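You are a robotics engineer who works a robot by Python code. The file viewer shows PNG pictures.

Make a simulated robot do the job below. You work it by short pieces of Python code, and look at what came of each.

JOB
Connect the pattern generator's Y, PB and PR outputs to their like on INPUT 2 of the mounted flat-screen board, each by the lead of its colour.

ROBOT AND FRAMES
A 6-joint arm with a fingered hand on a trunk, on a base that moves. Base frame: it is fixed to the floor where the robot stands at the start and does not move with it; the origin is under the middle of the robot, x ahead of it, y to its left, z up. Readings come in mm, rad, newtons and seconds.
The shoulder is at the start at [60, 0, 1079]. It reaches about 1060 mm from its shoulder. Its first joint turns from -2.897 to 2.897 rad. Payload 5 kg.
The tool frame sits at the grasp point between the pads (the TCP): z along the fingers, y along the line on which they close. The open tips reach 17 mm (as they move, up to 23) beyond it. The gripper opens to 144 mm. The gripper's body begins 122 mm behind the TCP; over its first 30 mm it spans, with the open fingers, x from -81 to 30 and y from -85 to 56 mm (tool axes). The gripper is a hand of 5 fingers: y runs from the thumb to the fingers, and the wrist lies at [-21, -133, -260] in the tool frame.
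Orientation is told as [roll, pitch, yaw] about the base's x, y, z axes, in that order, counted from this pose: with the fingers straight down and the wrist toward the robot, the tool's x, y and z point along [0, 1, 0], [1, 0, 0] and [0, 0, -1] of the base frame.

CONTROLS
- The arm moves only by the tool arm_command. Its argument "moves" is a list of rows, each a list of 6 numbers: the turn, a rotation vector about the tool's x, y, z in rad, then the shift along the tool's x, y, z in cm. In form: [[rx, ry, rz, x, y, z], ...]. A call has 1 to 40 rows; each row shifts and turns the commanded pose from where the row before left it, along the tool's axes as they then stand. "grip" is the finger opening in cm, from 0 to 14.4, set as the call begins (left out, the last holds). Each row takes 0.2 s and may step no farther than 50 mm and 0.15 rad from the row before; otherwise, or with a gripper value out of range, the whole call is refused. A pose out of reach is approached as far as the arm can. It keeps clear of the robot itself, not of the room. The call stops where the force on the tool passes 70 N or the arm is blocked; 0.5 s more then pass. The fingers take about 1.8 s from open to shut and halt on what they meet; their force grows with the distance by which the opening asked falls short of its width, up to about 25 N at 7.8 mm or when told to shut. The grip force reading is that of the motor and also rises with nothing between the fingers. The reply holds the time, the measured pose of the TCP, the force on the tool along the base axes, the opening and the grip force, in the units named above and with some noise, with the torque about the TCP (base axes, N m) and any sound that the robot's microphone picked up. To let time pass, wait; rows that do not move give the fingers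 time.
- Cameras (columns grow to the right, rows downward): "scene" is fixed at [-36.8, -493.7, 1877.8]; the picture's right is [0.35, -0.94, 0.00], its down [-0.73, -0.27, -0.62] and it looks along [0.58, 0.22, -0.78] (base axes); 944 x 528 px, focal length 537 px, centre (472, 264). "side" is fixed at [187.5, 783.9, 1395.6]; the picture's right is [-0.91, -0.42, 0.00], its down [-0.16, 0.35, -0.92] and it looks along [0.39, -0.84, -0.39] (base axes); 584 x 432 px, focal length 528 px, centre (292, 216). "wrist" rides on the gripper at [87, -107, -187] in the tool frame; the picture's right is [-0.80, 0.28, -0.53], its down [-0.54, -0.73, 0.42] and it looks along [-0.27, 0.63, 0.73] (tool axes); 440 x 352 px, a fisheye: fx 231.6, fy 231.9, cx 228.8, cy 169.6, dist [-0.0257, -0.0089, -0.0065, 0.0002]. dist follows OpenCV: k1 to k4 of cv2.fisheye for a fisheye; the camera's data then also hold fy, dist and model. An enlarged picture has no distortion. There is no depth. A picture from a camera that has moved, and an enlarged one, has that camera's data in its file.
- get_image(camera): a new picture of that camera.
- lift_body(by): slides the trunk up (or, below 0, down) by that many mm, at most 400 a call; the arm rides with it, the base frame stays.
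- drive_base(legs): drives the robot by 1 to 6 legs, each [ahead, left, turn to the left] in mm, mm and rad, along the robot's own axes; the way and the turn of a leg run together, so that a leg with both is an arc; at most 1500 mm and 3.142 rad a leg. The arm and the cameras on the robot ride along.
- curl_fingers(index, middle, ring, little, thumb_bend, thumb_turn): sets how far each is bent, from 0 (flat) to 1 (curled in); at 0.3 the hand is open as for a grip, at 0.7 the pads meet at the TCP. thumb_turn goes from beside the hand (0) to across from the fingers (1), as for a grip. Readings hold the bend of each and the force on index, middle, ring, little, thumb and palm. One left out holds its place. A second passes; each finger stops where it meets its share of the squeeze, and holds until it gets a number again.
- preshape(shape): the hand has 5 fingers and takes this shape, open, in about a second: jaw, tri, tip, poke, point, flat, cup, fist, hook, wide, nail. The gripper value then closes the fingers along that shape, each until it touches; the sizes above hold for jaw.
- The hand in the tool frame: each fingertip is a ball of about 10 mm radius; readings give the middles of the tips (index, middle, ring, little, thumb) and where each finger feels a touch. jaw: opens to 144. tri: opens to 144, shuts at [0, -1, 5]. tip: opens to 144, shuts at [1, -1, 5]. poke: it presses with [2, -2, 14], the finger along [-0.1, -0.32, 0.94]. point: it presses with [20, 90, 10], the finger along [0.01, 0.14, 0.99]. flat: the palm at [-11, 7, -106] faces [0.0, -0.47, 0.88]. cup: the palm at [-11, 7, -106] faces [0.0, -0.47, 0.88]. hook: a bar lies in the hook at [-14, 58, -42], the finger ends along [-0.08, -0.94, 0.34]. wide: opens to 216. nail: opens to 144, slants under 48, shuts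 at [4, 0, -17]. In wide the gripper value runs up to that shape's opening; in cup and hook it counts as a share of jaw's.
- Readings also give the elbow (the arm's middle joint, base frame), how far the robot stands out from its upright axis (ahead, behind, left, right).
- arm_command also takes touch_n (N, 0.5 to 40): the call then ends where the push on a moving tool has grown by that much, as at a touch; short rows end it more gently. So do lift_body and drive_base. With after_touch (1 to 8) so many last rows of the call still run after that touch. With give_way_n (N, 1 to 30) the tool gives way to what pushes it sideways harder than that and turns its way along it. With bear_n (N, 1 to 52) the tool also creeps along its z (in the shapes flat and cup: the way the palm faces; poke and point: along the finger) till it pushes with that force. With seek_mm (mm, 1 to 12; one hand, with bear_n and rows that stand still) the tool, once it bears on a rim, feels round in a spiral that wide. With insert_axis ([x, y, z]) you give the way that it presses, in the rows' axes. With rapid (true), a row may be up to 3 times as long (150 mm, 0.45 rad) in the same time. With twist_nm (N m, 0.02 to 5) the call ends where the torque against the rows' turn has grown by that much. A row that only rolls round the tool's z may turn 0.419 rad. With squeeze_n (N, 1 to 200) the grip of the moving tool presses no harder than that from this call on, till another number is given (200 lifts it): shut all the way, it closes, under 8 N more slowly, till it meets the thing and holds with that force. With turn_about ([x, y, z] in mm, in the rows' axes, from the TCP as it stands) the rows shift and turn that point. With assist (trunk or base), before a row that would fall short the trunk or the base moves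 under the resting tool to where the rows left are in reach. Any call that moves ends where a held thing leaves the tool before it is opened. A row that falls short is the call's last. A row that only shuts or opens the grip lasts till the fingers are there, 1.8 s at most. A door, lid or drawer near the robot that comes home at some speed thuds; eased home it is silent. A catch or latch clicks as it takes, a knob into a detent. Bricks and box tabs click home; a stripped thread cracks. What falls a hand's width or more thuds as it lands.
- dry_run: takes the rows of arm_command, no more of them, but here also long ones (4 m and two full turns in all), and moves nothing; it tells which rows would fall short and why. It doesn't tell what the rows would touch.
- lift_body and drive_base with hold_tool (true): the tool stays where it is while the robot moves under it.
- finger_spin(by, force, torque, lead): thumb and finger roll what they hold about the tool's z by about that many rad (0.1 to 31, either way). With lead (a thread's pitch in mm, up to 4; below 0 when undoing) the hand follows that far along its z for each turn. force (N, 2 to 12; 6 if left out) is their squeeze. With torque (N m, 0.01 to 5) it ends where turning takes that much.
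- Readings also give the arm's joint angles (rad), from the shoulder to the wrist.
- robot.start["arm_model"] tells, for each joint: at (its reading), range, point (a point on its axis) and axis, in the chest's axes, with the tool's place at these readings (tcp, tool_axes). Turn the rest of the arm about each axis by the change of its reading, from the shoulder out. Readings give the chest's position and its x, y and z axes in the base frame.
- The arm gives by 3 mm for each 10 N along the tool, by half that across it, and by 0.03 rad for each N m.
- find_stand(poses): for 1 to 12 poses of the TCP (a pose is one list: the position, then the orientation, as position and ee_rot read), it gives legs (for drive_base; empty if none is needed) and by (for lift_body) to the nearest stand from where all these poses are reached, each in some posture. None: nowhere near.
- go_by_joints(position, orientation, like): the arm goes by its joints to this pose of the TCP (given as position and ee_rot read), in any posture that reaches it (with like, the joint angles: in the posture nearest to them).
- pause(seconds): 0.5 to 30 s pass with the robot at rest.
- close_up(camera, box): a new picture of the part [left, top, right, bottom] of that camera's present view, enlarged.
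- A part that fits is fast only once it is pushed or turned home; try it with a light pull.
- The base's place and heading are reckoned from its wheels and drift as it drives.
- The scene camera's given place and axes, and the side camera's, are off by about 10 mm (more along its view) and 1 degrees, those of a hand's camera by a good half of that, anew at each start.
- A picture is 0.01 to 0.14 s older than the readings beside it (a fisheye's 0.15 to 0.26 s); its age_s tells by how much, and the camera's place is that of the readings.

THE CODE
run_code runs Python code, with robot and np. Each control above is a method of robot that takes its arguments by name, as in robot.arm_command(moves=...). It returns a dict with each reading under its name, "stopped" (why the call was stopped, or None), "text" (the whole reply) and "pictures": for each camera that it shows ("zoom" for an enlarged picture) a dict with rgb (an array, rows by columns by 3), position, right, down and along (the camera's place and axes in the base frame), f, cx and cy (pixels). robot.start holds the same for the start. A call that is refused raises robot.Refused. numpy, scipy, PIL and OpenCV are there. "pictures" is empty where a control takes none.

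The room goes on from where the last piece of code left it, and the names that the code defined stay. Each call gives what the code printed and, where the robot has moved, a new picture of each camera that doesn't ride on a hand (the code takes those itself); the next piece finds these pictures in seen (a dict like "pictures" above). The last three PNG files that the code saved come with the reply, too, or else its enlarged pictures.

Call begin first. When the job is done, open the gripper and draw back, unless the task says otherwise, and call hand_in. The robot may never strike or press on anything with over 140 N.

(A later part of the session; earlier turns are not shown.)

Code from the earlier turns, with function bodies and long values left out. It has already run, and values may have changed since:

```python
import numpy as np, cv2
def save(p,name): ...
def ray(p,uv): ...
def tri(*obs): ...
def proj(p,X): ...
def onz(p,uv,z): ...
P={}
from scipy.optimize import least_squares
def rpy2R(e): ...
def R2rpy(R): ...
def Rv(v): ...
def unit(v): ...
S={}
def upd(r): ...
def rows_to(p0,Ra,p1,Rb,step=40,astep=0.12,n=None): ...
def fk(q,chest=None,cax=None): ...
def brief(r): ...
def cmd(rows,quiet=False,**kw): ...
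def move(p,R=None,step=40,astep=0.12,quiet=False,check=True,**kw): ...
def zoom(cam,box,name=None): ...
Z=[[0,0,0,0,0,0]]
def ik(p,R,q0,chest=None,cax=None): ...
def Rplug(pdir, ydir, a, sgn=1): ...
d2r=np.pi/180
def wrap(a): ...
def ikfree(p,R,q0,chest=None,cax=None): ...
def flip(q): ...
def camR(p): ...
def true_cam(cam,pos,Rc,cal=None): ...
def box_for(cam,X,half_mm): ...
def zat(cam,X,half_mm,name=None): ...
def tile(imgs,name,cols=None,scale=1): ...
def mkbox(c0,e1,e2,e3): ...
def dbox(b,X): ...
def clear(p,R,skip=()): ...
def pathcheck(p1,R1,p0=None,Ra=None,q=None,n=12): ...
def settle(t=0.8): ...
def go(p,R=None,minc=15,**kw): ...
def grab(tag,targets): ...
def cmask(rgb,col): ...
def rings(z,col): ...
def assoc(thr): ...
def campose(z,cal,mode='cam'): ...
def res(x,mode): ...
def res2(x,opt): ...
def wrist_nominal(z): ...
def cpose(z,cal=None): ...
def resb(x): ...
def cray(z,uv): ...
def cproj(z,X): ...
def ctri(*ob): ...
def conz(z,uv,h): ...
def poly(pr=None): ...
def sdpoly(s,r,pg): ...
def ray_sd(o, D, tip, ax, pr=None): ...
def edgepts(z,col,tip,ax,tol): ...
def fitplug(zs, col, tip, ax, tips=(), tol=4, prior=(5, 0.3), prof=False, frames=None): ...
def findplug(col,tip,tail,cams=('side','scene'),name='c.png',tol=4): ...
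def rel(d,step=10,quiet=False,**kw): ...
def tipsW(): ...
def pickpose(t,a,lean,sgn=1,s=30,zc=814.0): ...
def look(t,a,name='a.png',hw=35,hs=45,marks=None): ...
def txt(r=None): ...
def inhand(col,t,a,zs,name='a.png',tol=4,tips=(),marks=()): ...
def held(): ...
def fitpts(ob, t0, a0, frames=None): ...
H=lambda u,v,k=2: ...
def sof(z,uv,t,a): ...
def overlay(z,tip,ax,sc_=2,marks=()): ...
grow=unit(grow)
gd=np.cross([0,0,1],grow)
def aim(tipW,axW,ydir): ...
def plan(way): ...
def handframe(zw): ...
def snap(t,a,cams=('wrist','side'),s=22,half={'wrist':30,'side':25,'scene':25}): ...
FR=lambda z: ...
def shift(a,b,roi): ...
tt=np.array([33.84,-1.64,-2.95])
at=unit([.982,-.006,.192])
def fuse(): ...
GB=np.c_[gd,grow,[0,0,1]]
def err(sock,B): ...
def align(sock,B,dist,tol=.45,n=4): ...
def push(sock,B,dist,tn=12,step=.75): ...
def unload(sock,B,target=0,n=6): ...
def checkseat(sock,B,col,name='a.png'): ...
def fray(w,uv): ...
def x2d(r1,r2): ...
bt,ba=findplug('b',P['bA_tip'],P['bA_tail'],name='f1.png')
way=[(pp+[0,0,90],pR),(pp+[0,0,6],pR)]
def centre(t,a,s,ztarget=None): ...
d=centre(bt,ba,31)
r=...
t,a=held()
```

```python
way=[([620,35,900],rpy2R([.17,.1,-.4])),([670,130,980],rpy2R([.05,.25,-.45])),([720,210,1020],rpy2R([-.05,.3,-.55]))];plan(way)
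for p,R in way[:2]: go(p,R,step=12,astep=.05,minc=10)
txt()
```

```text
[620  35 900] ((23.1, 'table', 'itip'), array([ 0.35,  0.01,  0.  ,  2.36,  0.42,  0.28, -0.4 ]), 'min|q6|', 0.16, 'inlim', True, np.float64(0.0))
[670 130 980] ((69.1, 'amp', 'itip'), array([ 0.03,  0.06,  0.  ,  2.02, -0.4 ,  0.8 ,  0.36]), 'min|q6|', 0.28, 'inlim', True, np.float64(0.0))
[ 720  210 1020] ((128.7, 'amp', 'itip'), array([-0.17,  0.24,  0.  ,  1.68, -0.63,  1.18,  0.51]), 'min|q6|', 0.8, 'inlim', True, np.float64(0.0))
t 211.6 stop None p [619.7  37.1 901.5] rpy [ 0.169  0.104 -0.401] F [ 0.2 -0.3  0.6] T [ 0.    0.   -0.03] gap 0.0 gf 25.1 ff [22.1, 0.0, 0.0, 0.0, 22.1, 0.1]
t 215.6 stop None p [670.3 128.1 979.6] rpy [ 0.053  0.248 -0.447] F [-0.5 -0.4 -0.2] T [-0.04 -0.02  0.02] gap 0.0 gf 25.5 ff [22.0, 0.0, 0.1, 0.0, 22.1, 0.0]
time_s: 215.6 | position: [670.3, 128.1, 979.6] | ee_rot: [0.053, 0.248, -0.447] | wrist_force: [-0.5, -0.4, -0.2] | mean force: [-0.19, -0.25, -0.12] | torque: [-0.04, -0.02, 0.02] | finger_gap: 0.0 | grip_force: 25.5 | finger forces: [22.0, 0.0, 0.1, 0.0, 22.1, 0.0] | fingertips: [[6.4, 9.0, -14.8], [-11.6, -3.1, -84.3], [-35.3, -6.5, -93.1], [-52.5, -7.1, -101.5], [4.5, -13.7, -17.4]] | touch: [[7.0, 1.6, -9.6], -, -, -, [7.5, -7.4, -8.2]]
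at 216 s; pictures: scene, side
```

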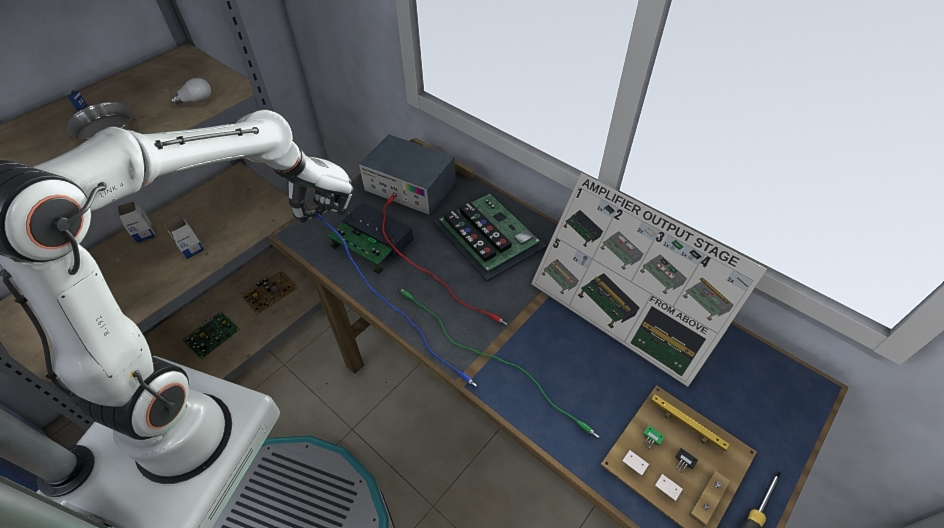

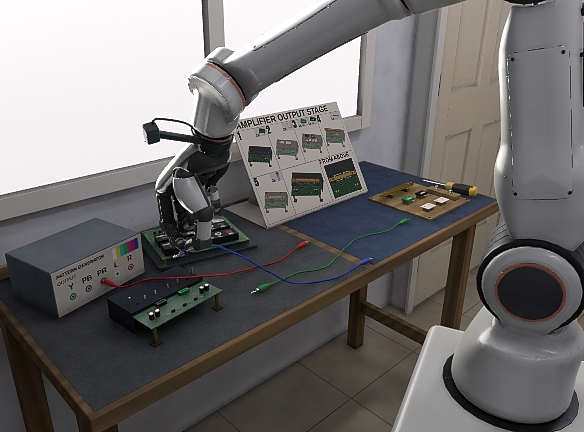

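```python
way=[([760,225,1000],rpy2R([.05,.3,-.8]))];plan(way)
go(*way[0],step=12,astep=.05);fuse();txt()
t,a=held();zw2,zs2=snap(t,a,s=26)
tile([zw2],'p1.png',scale=2);tile([zs2],'p2.png',scale=2)
```

```text
[ 760  225 1000] ((128.2, 'amp', 'itip'), array([-0.18,  0.33,  0.  ,  1.61, -0.63,  1.16,  0.83]), 'min|q6|', 0.79, 'inlim', True, np.float64(0.0))
t 219.4 stop None p [760.4 224.3 998.4] rpy [ 0.051  0.297 -0.8  ] F [ 0.3 -0.6  0.4] T [ 0.02 -0.04  0.  ] gap 0.0 gf 25.4 ff [23.0, 0.0, 0.0, 0.1, 23.9, 0.0]
time_s: 219.4 | position: [760.4, 224.3, 998.4] | ee_rot: [0.051, 0.297, -0.8] | wrist_force: [0.3, -0.6, 0.4] | mean force: [0.13, -0.25, -0.12] | torque: [0.02, -0.04, 0.0] | finger_gap: 0.0 | grip_force: 25.4 | finger forces: [23.0, 0.0, 0.0, 0.1, 23.9, 0.0] | fingertips: [[5.2, 8.2, -14.9], [-11.6, -3.1, -84.3], [-35.3, -6.5, -93.1], [-52.5, -7.1, -101.5], [4.0, -14.0, -17.4]] | touch: [[2.6, 2.1, -8.2], -, -, -, [0.9, -6.2, -8.2]]
at 219 s; pictures: scene, side, p1.png, p2.png
```

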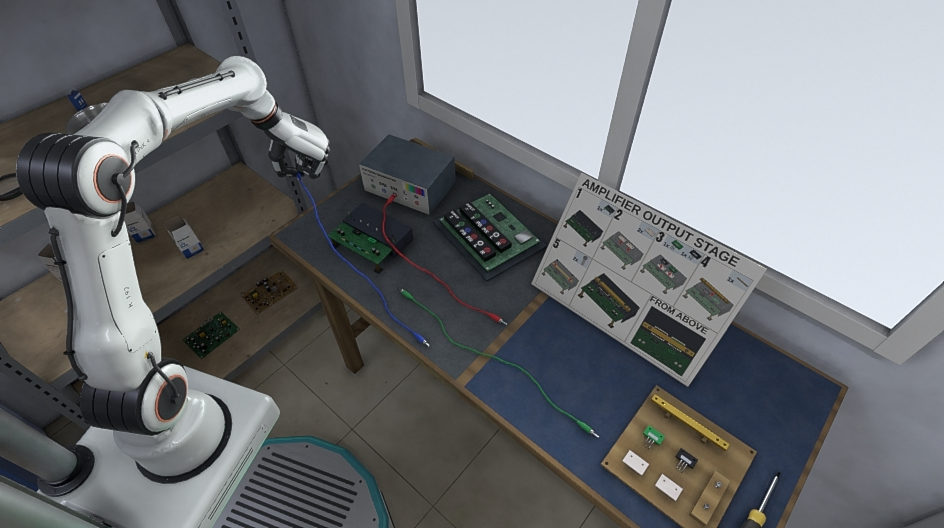

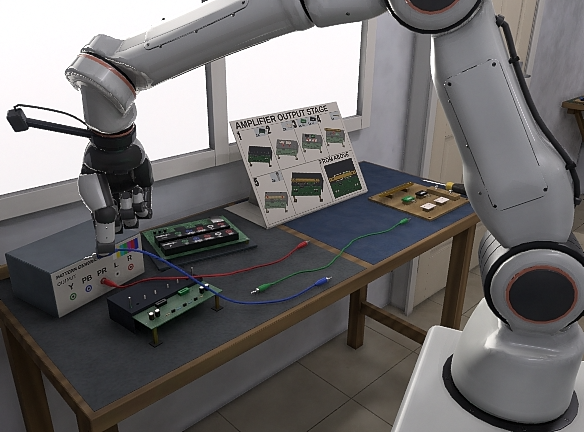

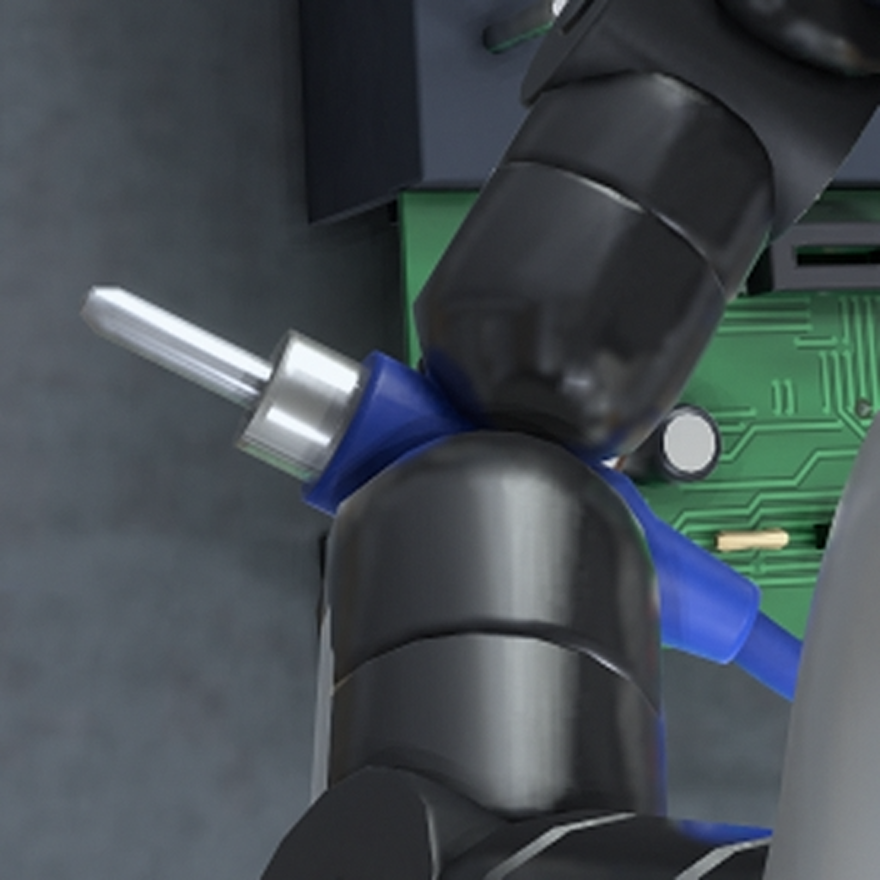

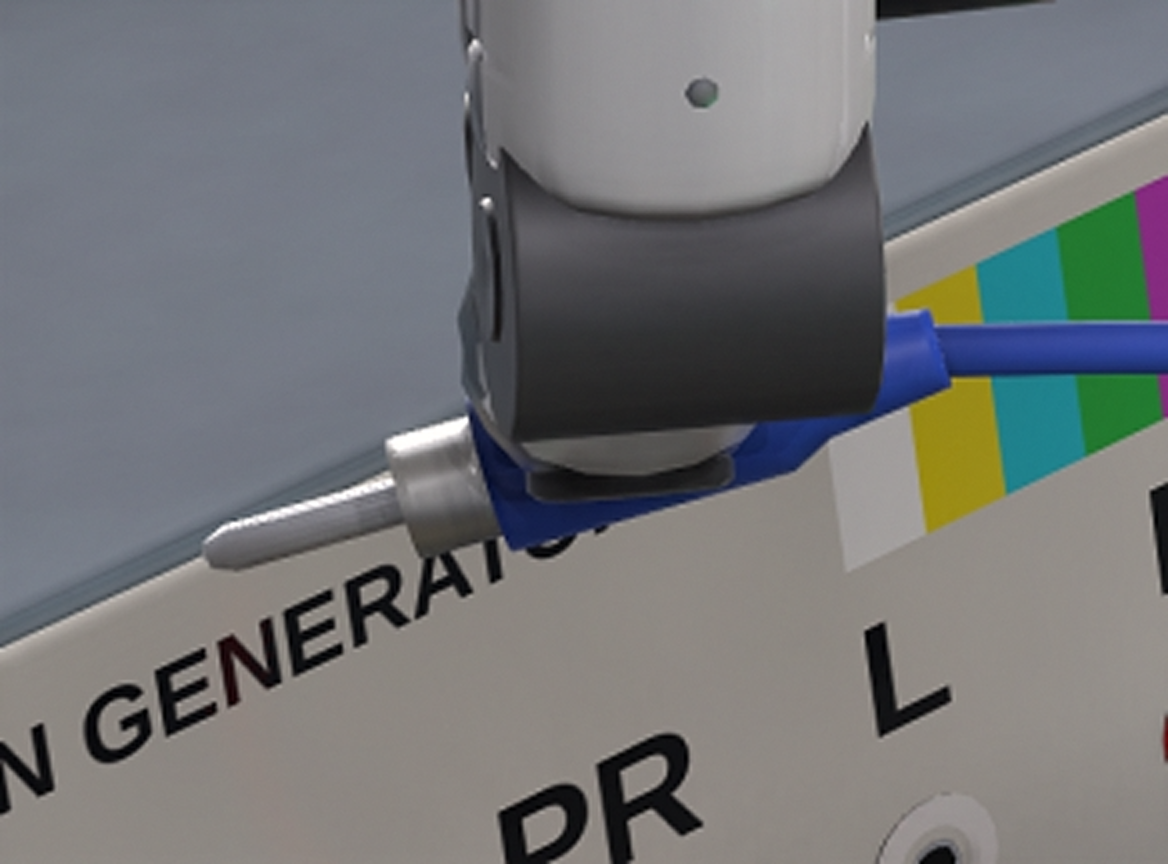

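```python
obA=[(zw2,H(85,299),0),(zw2,H(262,388),None),(zw2,H(744,623),52),(zs2,H(203,552),0),(zs2,H(406,499),None),(zs2,H(941,348),52)]
tt,at=fitpts(obA,tt,at,FR);print(tt,at,tt-30*at)
way=[([820,170,970],rpy2R([.1,.35,-1.0])),([858,125,915],rpy2R([.1,.4,-1.1]))];plan(way)
for p,R in way: go(p,R,step=12,astep=.05)
fuse();t,a=held();zw3,zs3=snap(t,a,s=26)
tile([overlay(zw3,t,a,2)],'p1.png');tile([overlay(zs3,t,a,2)],'p2.png');print(cproj(zs3,t)*2+.5,cproj(zs3,t-52*a)*2+.5,cproj(zw3,t)*2+.5,cproj(zw3,t-52*a)*2+.5)
```

```text
fit rms 0.23
[33.966 -1.822 -2.029] [0.982 0.001 0.191] [ 4.52  -1.86  -7.771]
[820 170 970] ((101.0, 'pins', 'itip'), array([-0.06,  0.5 ,  0.  ,  1.44, -0.58,  1.17,  0.91]), 'min|q6|', 1.15, 'inlim', True, np.float64(0.0))
[858 125 915] ((50.2, 'gen', 'ipip'), array([ 0.02,  0.68,  0.  ,  1.29, -0.53,  1.16,  0.91]), 'min|q6|', 1.16, 'inlim', True, np.float64(0.0))
t 222.4 stop None p [819.6 169.3 971.4] rpy [ 0.102  0.349 -1.002] F [-0.4  0.   0.4] T [0.01 0.   0.03] gap 0.0 gf 24.9 ff [23.0, 0.0, 0.0, 0.0, 23.9, 0.0]
t 225.1 stop None p [858.1 126.1 913.7] rpy [ 0.099  0.4   -1.096] F [ 0.   0.8 -0.1] T [0.   0.01 0.02] gap 0.0 gf 25.1 ff [23.1, 0.0, 0.1, 0.1, 23.9, 0.0]
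[279.377 465.703] [890.727 400.721] [ 90.226 285.546] [751.996 610.726]
at 225 s; pictures: scene, side, p1.png, p2.png
```

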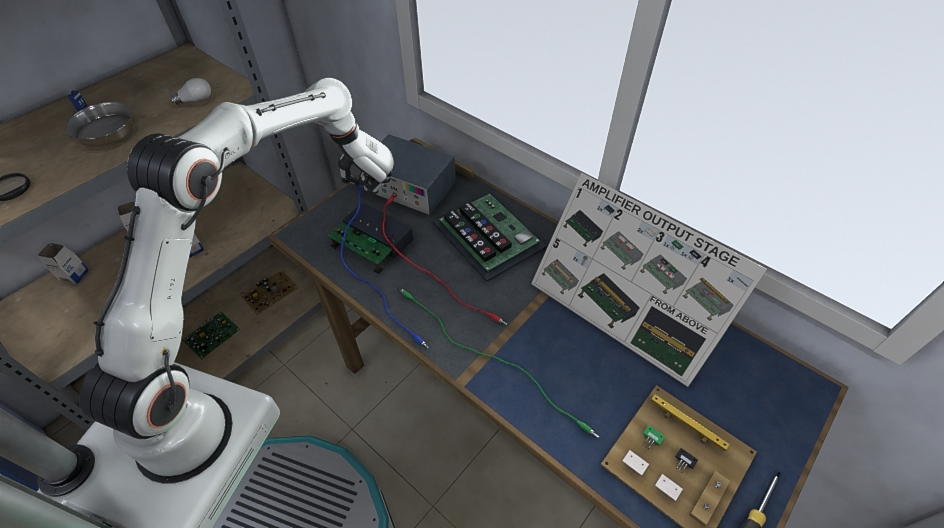

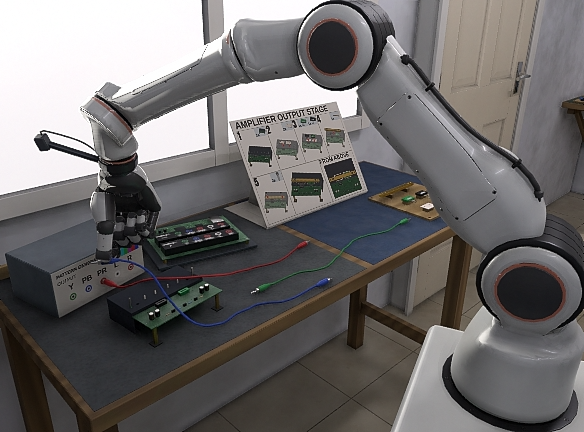

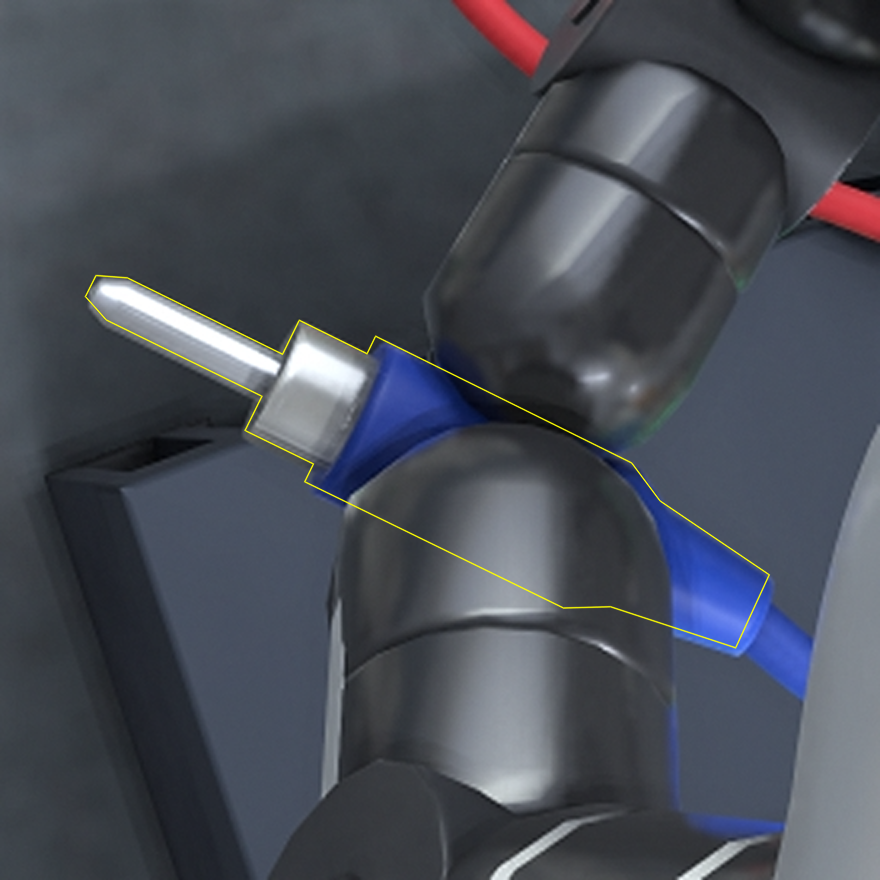

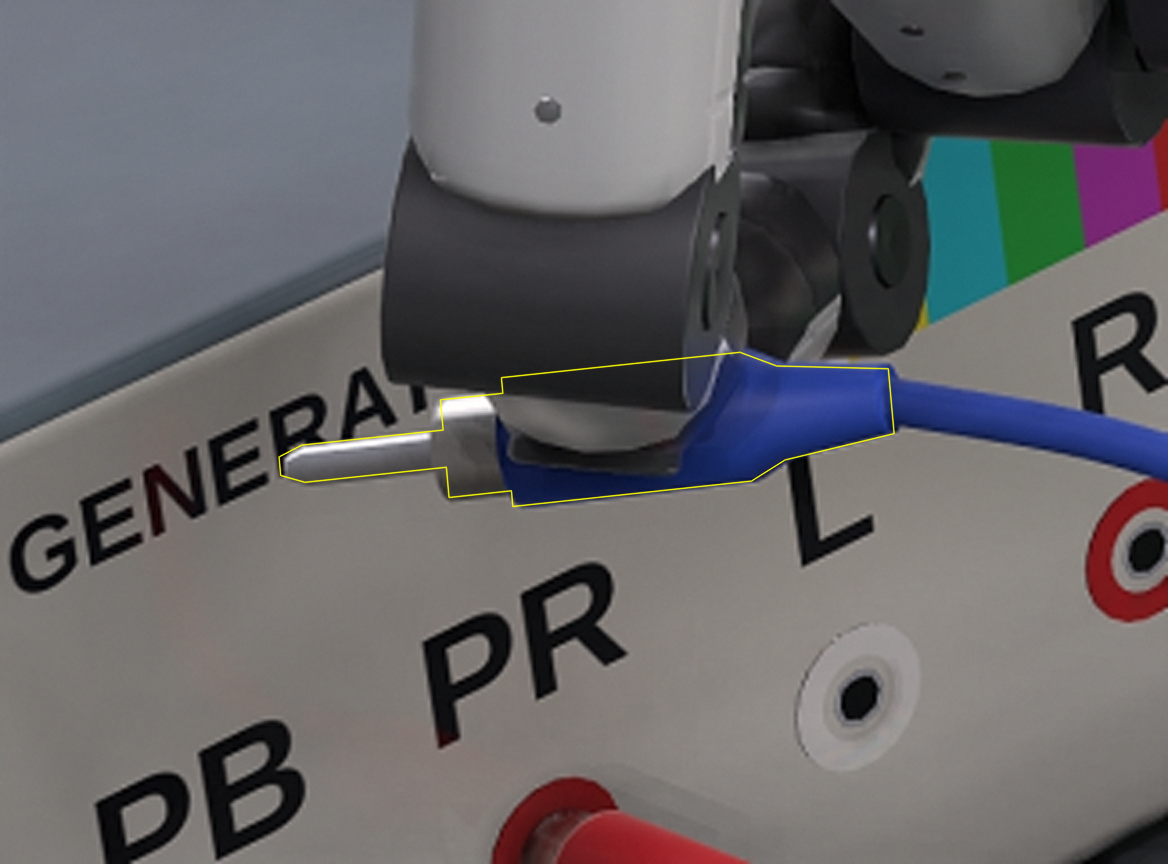

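```python
tt,at=fitpts(obA+[(zw3,H(89,289),0),(zw3,H(752,615),52),(zs3,H(281,466),0),(zs3,H(891,400),52)],tt,at,FR);print(tt,at)
yd=grow*np.cos(12*d2r)+np.array([0,0,np.sin(12*d2r)])
pg,Rg=aim(P['gPB']-7*gd,gd,yd)
way=[(pg+[0,0,55]-4*gd,Rg),(pg,Rg)];plan(way)
go(*way[0],step=12,astep=.05);fuse()
r=move(pg,Rg,step=4,touch_n=3);settle();fuse();txt()
align('gPB',GB,3.5);err('gPB',GB)
t,a=held();look(t,a,name='l4.png',marks=[P['gPB'],P['gY']],hs=40);
```

```text
fit rms 0.18
[33.906 -1.811 -2.047] [0.981 0.002 0.193]
[896. 113. 881.] ((31.6, 'gen', 'itip'), array([-0.23,  1.01,  0.  ,  0.98, -1.39,  1.72,  1.73]), 'min|q6|', 1.15, 'inlim', True, np.float64(0.0))
[900. 112. 826.] ((5.3, 'sink', 'rpip'), array([-0.23,  1.11,  0.  ,  0.95, -1.38,  1.66,  1.8 ]), 'min|q6|', 1.66, 'inlim', True, np.float64(0.0))
t 229.9 stop None p [894.2 112.8 882.4] rpy [ 0.191 -0.207 -1.719] F [0.1 1.5 0.3] T [-0.02  0.    0.01] gap 0.0 gf 25.0 ff [23.1, 0.1, 0.1, 0.1, 23.5, 0.0]
t 233.3 stop None p [901.2 111.8 824.9] rpy [ 0.191 -0.207 -1.719] F [ 0.2 -0.1  0.7] T [0.   0.01 0.02] gap 0.0 gf 24.4 ff [24.2, 0.1, 0.0, 0.0, 24.5, 0.0]
time_s: 234.2 | position: [901.1, 111.8, 825.0] | ee_rot: [0.191, -0.207, -1.719] | wrist_force: [0.0, 0.2, 0.9] | mean force: [0.22, 0.17, 0.5] | torque: [0.04, 0.03, 0.0] | finger_gap: 0.0 | grip_force: 24.4 | finger forces: [24.2, 0.1, 0.0, 0.0, 24.6, 0.1] | fingertips: [[5.2, 8.2, -14.9], [-11.6, -3.1, -84.3], [-35.3, -6.5, -93.1], [-52.5, -7.1, -101.5], [3.6, -14.2, -18.5]] | touch: [[0.8, 2.2, -8.6], -, -, -, [3.4, -7.0, -9.1]]
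tip rel [-4.85  0.3  -1.32] axis [ 1.    -0.001 -0.003]
tip rel [-3.73 -0.01  0.84] axis [ 1.    -0.001 -0.003]
tip rel [-3.73 -0.01  0.79] axis [ 1.    -0.001 -0.003]
tip rel [-3.94  0.56 -0.81] axis [ 1.    -0.002 -0.003]
tip rel [-2.56 -0.39 -0.71] axis [ 1.    -0.001 -0.003]
at 239 s; pictures: scene, side, l4.png
```

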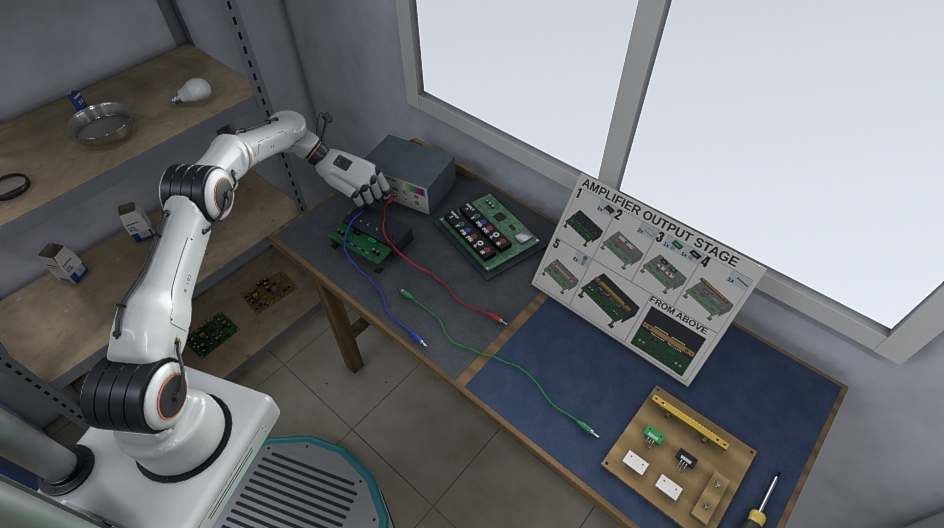

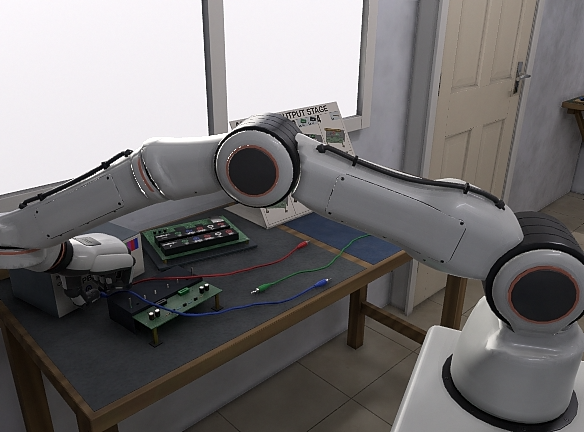

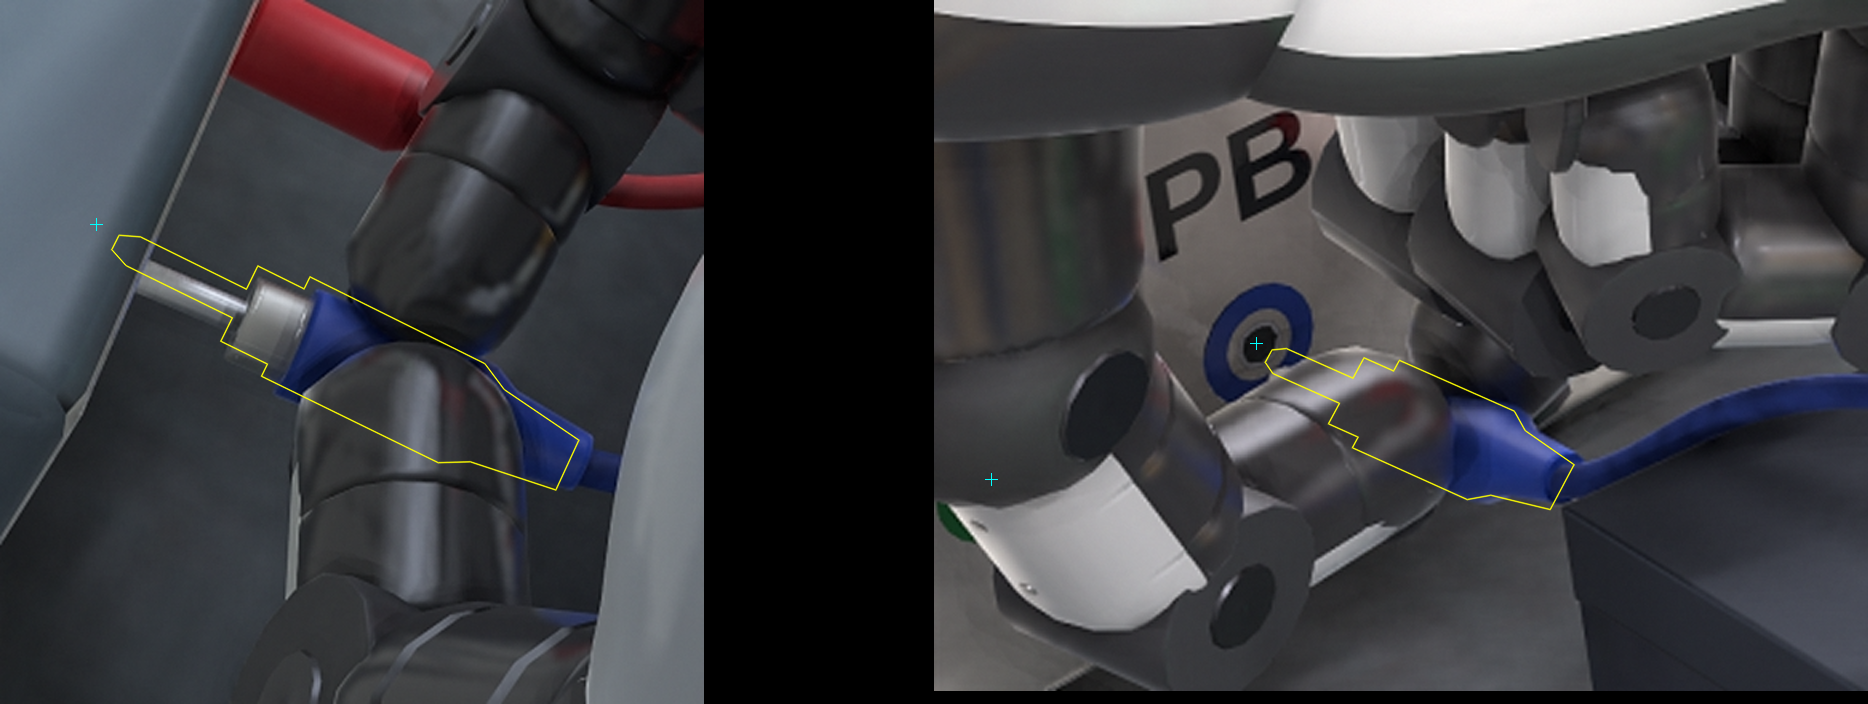

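```python
t,a=held();zw4,zs4=snap(t,a,s=28)
tile([zw4],'p1.png',scale=2);tile([zs4],'p2.png',scale=2)
print(cproj(zs4,t)*2+.5,cproj(zs4,t-52*a)*2+.5,cproj(zw4,t)*2+.5,cproj(zw4,t-52*a)*2+.5,cproj(zs4,P['gPB'])*2+.5)
```

```text
[387.247 343.502] [759.621 509.563] [ 66.831 271.761] [727.365 597.017] [371.903 327.071]
at 239 s; pictures: p1.png, p2.png
```

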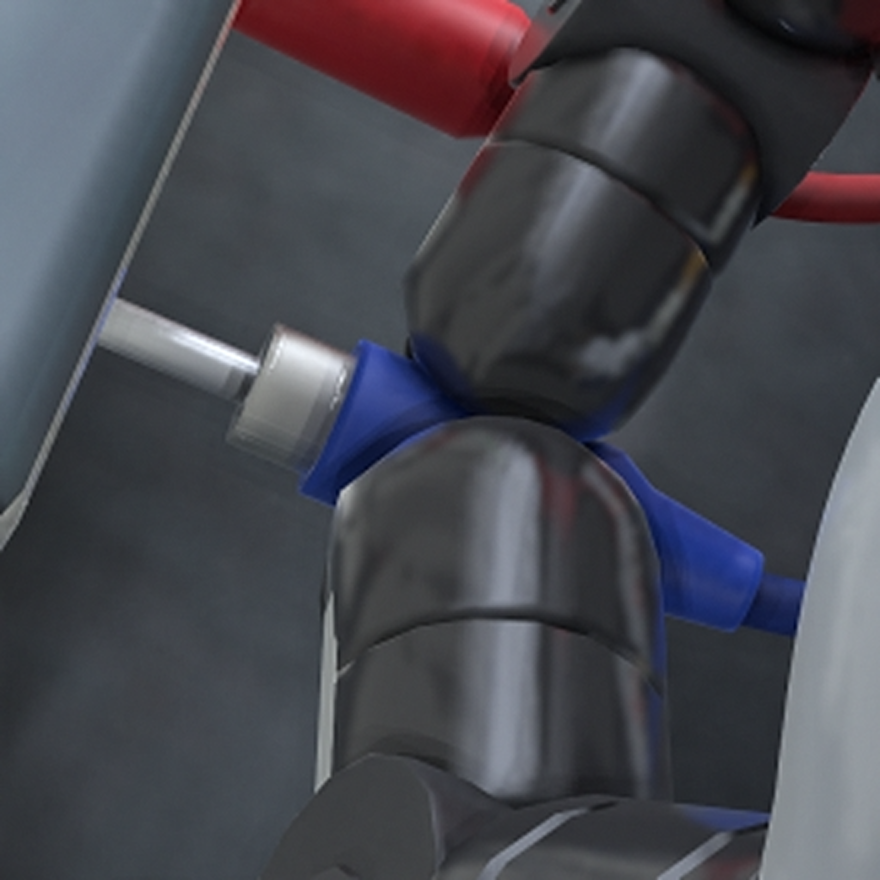

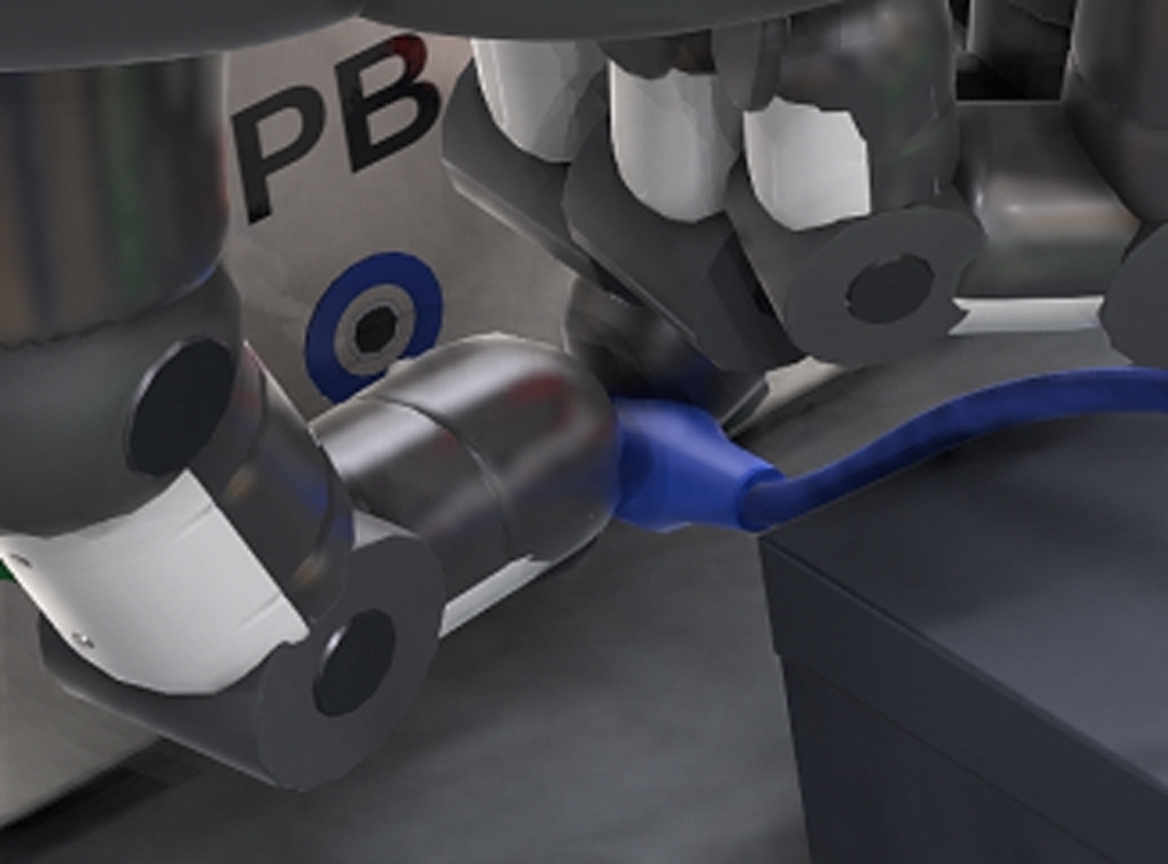

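```python
def planar(zw,pts,ref_t,ref_a):
    # intersect wrist rays with the plane (tool frame) that holds the old axis and the tool's z
    p,R=zw['fr'];n=unit(np.cross(ref_a,[0,0,1.]));X=[]
    for uv,s in pts:
        o,d=cray(zw,uv);o=R.T@(o-p);d=R.T@d;X.append(o+d*((ref_t-o)@n)/(d@n))
    X=np.array(X);c=X.mean(0);a=np.linalg.svd(X-c)[2][0];a*=np.sign(a@ref_a)
    k=[(x-c)@a+s for x,(uv,s) in zip(X,pts) if s is not None];print('tip offsets',np.round(k,2))
    return c+np.mean(k)*a,a
t4,a4=planar(zw4,[(H(108,320),None),(H(252,382),13.5),(H(330,416),19.4),(H(748,592),52)],tt,at);print(t4,a4,t4-30*a4,'old',tt,at,tt-30*at)
p,R=zw4['fr'];print('side tail pred',cproj(zs4,p+R@(t4-52*a4))*2+.5,'seen (764,499); tip',cproj(zs4,p+R@t4)*2+.5)
X,e=ctri((zw4,H(748,592)),(zs4,H(764,499)));print('tail tri',R.T@(X-p),e,t4-52*a4)
print((p+R@t4-P['gPB'])@GB,(R@a4)@GB)
```

```text
tip offsets [21.69 21.64 22.46]
[31.89  -1.816  0.742] [0.953 0.002 0.302] [ 3.29  -1.887 -8.318] old [33.906 -1.811 -2.047] [0.981 0.002 0.193] [ 4.47  -1.884 -7.841]
side tail pred [757.124 494.847] seen (764,499); tip [405.991 377.523]
tail tri [-17.709  -1.341 -13.877] [0.005 0.005] [-17.683  -1.938 -14.961]
[-3.983 -0.001 -4.079] [ 0.993  0.022 -0.112]
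at 239 s; pictures: none, as the robot has not moved
```

```python
tt,at=t4,a4
ax=unit(gd+np.array([0,0,-np.tan(2.5*d2r)]))
pg,Rg=aim(P['gPB']-3.5*gd,ax,yd)
rel([0,0,4],step=2,quiet=True,touch_n=3);settle(.5);fuse()
r=move(pg,Rg,step=2,astep=.015,touch_n=3);settle(.6);fuse();txt()
align('gPB',GB,3.0,n=3);err('gPB',GB)
t,a=held();zw4,zs4=snap(t,a,s=28)
tile([overlay(zw4,t,a,2)],'p1.png');tile([overlay(zs4,t,a,2,marks=[P['gPB']])],'p2.png')
```

```text
t 242.0 stop None p [906.  109.7 826. ] rpy [ 0.264 -0.211 -1.719] F [-0.6  0.3  0. ] T [0.04 0.04 0.02] gap 0.0 gf 24.7 ff [24.1, 0.1, 0.1, 0.1, 24.5, 0.0]
time_s: 242.9 | position: [906.3, 109.8, 826.2] | ee_rot: [0.264, -0.211, -1.715] | wrist_force: [0.0, -0.2, -0.1] | mean force: [0.42, -0.05, 0.14] | torque: [0.02, 0.01, 0.01] | finger_gap: 0.0 | grip_force: 25.4 | finger forces: [23.8, 0.0, 0.0, 0.0, 24.5, 0.0] | fingertips: [[5.2, 8.2, -14.9], [-11.6, -3.1, -84.3], [-35.3, -6.5, -93.1], [-52.5, -7.1, -101.5], [2.1, -13.5, -17.7]] | touch: [[1.2, 1.3, -9.3], -, -, -, [1.3, -6.2, -9.2]]
tip rel [-2.59  0.88 -0.99] axis [ 0.999  0.005 -0.042]
tip rel [-1.99  0.4  -0.33] axis [ 0.999  0.004 -0.041]
tip rel [-3.93  0.13  0.47] axis [ 0.999  0.004 -0.042]
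tip rel [-2.59 -0.7   0.03] axis [ 0.999  0.005 -0.042]
at 249 s; pictures: scene, side, p1.png, p2.png
```

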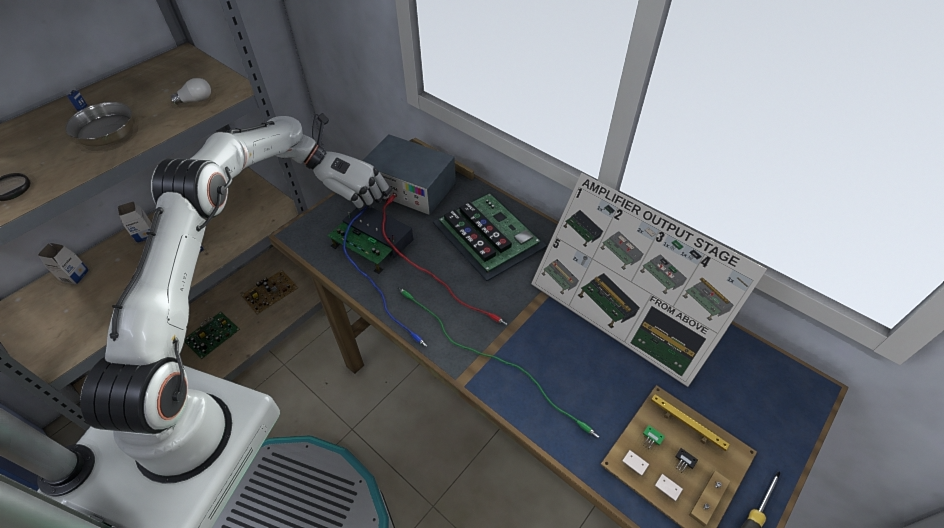

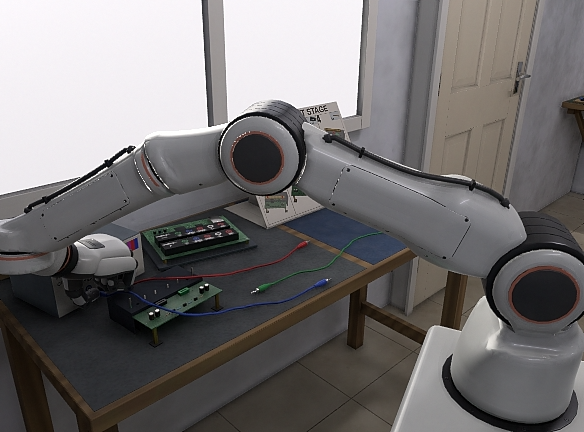

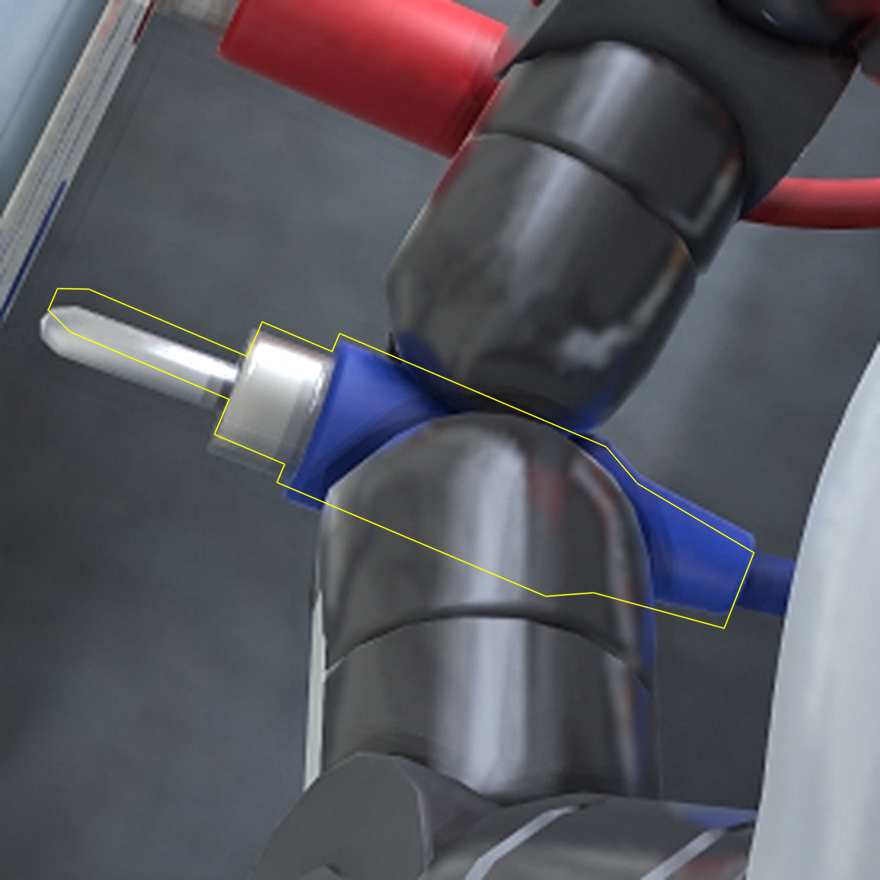

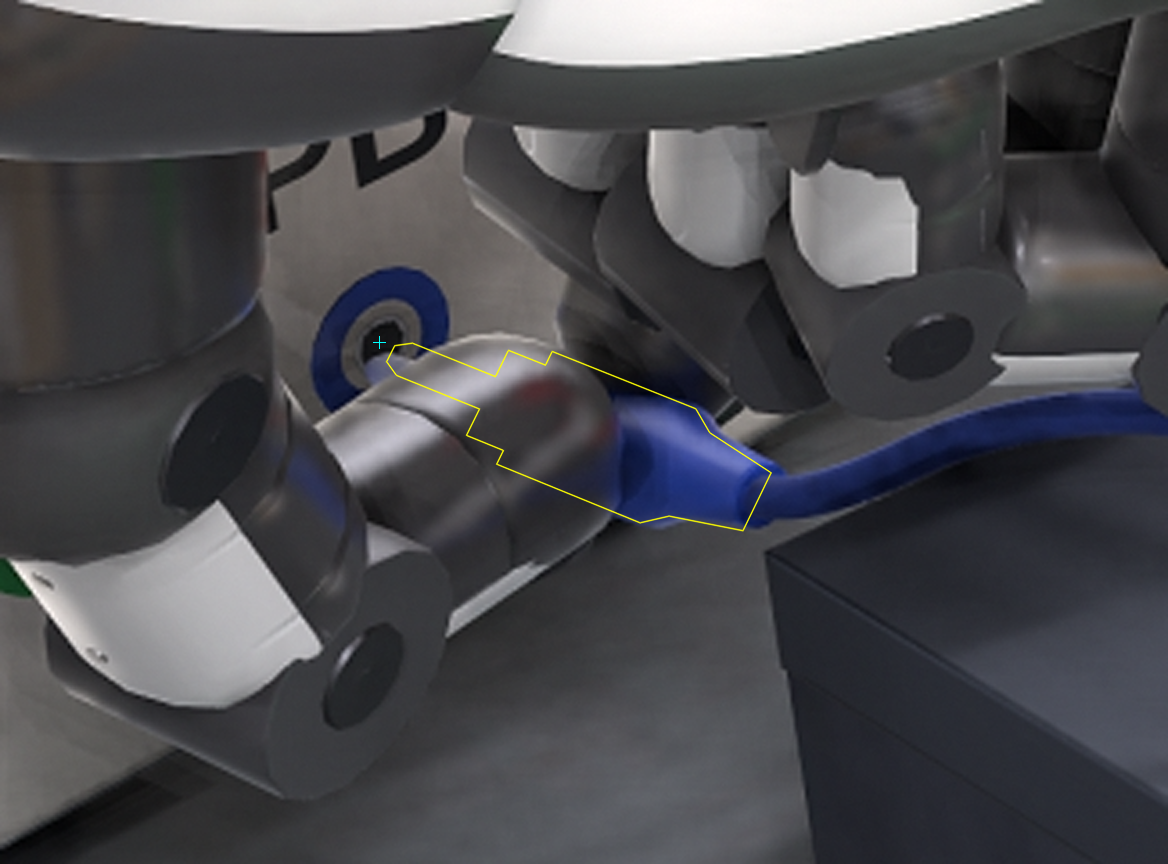

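```python
def crop(z,X,hpx,k,marks=()):
    c=np.round(cproj(z,X)).astype(int);x0=max(c[0]-hpx,0);y0=max(c[1]-hpx,0)
    zz=dict(z);zz['rgb']=z['rgb'][y0:c[1]+hpx,x0:c[0]+hpx];zz['cx']=z['cx']-x0;zz['cy']=z['cy']-y0;return zz
def bright(im,g=.7): return (255*(im/255.)**g).astype(np.uint8)
zw5=zat('wrist',P['gPB']-4*gd,18);zw5['fr']=handframe(zw5);zs5=crop(zs4,P['gPB']-2*gd,55,8)
tile([bright(overlay(zw5,None,None,2,marks=[P['gPB']]))],'p1.png');tile([bright(overlay(zs5,None,None,8,marks=[P['gPB']]))],'p2.png')
```

```text
at 249 s; pictures: p1.png, p2.png
```

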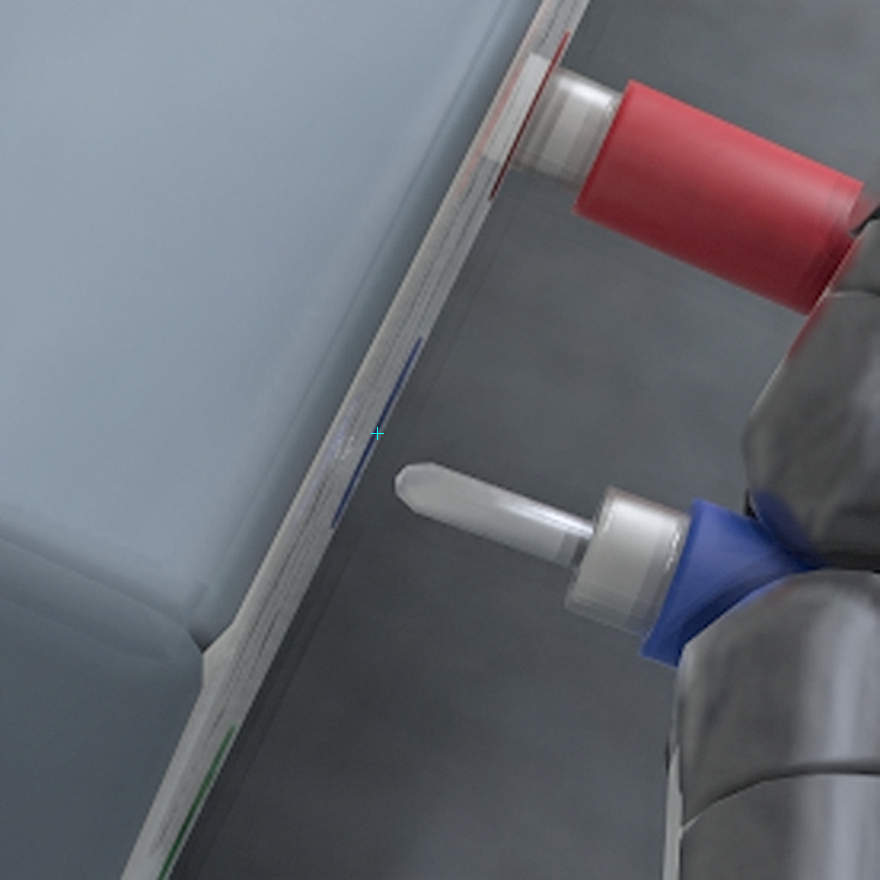

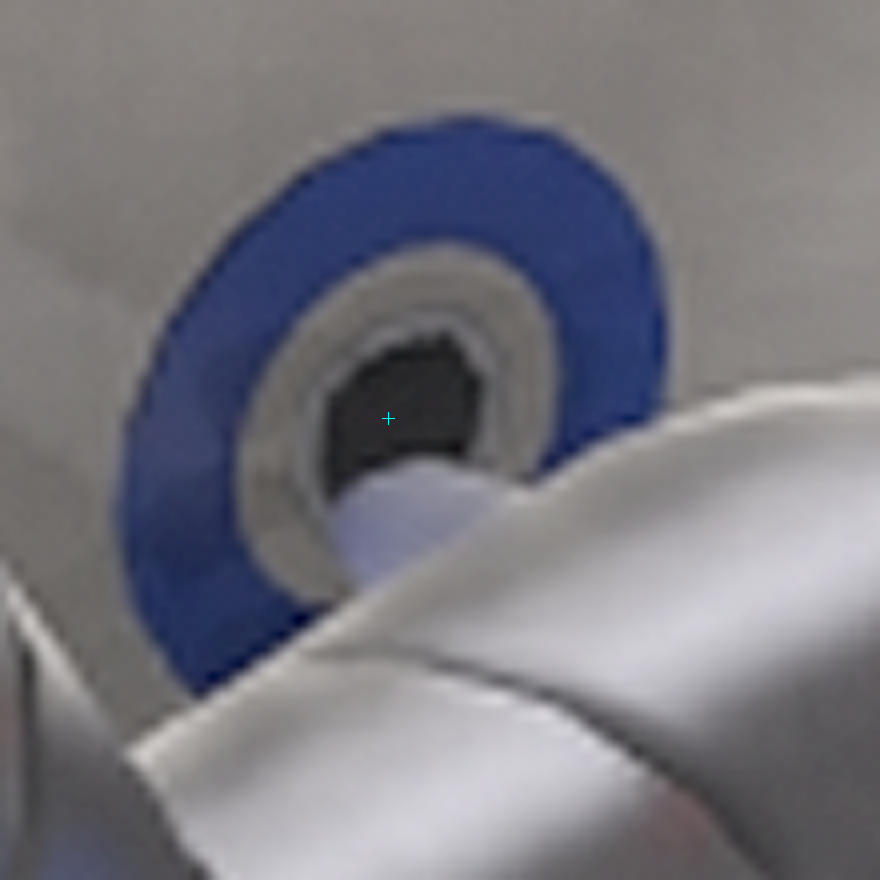

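```python
def reloff(sock,B,obs_):
    # obs_: (z, tip pixel, socket pixel or None)
    X=P[sock]
    def f(d): return np.concatenate([((cproj(z,X+B@d)-cproj(z,X))-(np.array(u)-(cproj(z,X) if v is None else np.array(v))))*np.linalg.norm(X-cpose(z)[0])/z['f'] for z,u,v in obs_])
    s=least_squares(f,np.zeros(3));print('offset',np.round(s.x,2),'res',np.round(s.fun,2));return s.x
d=reloff('gPB',GB,[(zw5,H(398,479),H(376,433)),(zs5,H(358,525,8),H(400,428,8))])
X1,e=ctri((zw4,H(738,574)),(zs4,H(760,497)));X0=P['gPB']+GB@d;print(np.linalg.norm(X1-X0),unit(X0-X1)@GB,e)
p,R=zw4['fr'];print(R.T@(X0-p),R.T@unit(X0-X1))
```

```text
offset [-2.73 -3.17  0.04] res [-0.07  0.12  0.06 -0.11]
51.5798802104427 [ 0.997 -0.061 -0.044] [0.249 0.249]
[31.929 -4.394  0.06 ] [ 0.955 -0.062  0.29 ]
at 249 s; pictures: none, as the robot has not moved
```

```python
tt,at=R.T@(X0-p),R.T@unit(X0-X1)
ax=unit(GB@[1,-.02,-.035])
pg,Rg=aim(P['gPB']-2.7*gd,ax,yd)
r=move(pg,Rg,step=1.5,astep=.012,touch_n=3);settle(.8);fuse();err('gPB',GB)
def tipviews(sock,B,n1='p1.png',n2='p2.png',k=8,hp=55):
    t,a=held();zw=zat('wrist',P[sock]-8*B[:,0],18);zw['fr']=handframe(zw);zs_=zat('side',P[sock]-15*B[:,0],25);zs_['fr']=zw['fr'];zs=crop(zs_,P[sock]-2*B[:,0],hp,k)
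    tile([bright(overlay(zw,None,None,2,marks=[P[sock],t])),bright(overlay(zs,None,None,k,marks=[P[sock],t]))],n1)
    print('pred wrist sock',cproj(zw,P[sock])*2+.5,'tip',cproj(zw,t)*2+.5,' side sock',(cproj(zs,P[sock])+.5)*k-.5,'tip',(cproj(zs,t)+.5)*k-.5);return zw,zs,zs_
zw5,zs5,_=tipviews('gPB',GB)
```

```text
t 250.4 stop None p [903.6 110.4 827.5] rpy [ 0.277 -0.213 -1.758] F [-0.2 -0.4  0.6] T [ 0.03  0.01 -0.03] gap 0.0 gf 25.3 ff [23.4, 0.1, 0.1, 0.1, 24.3, 0.0]
tip rel [-3.44  0.2   1.1 ] axis [ 0.999 -0.022 -0.03 ]
pred wrist sock [329.207 417.751] tip [380.633 424.869]  side sock [385.113 414.585] tip [481.56  412.947]
at 253 s; pictures: scene, side, p1.png
```

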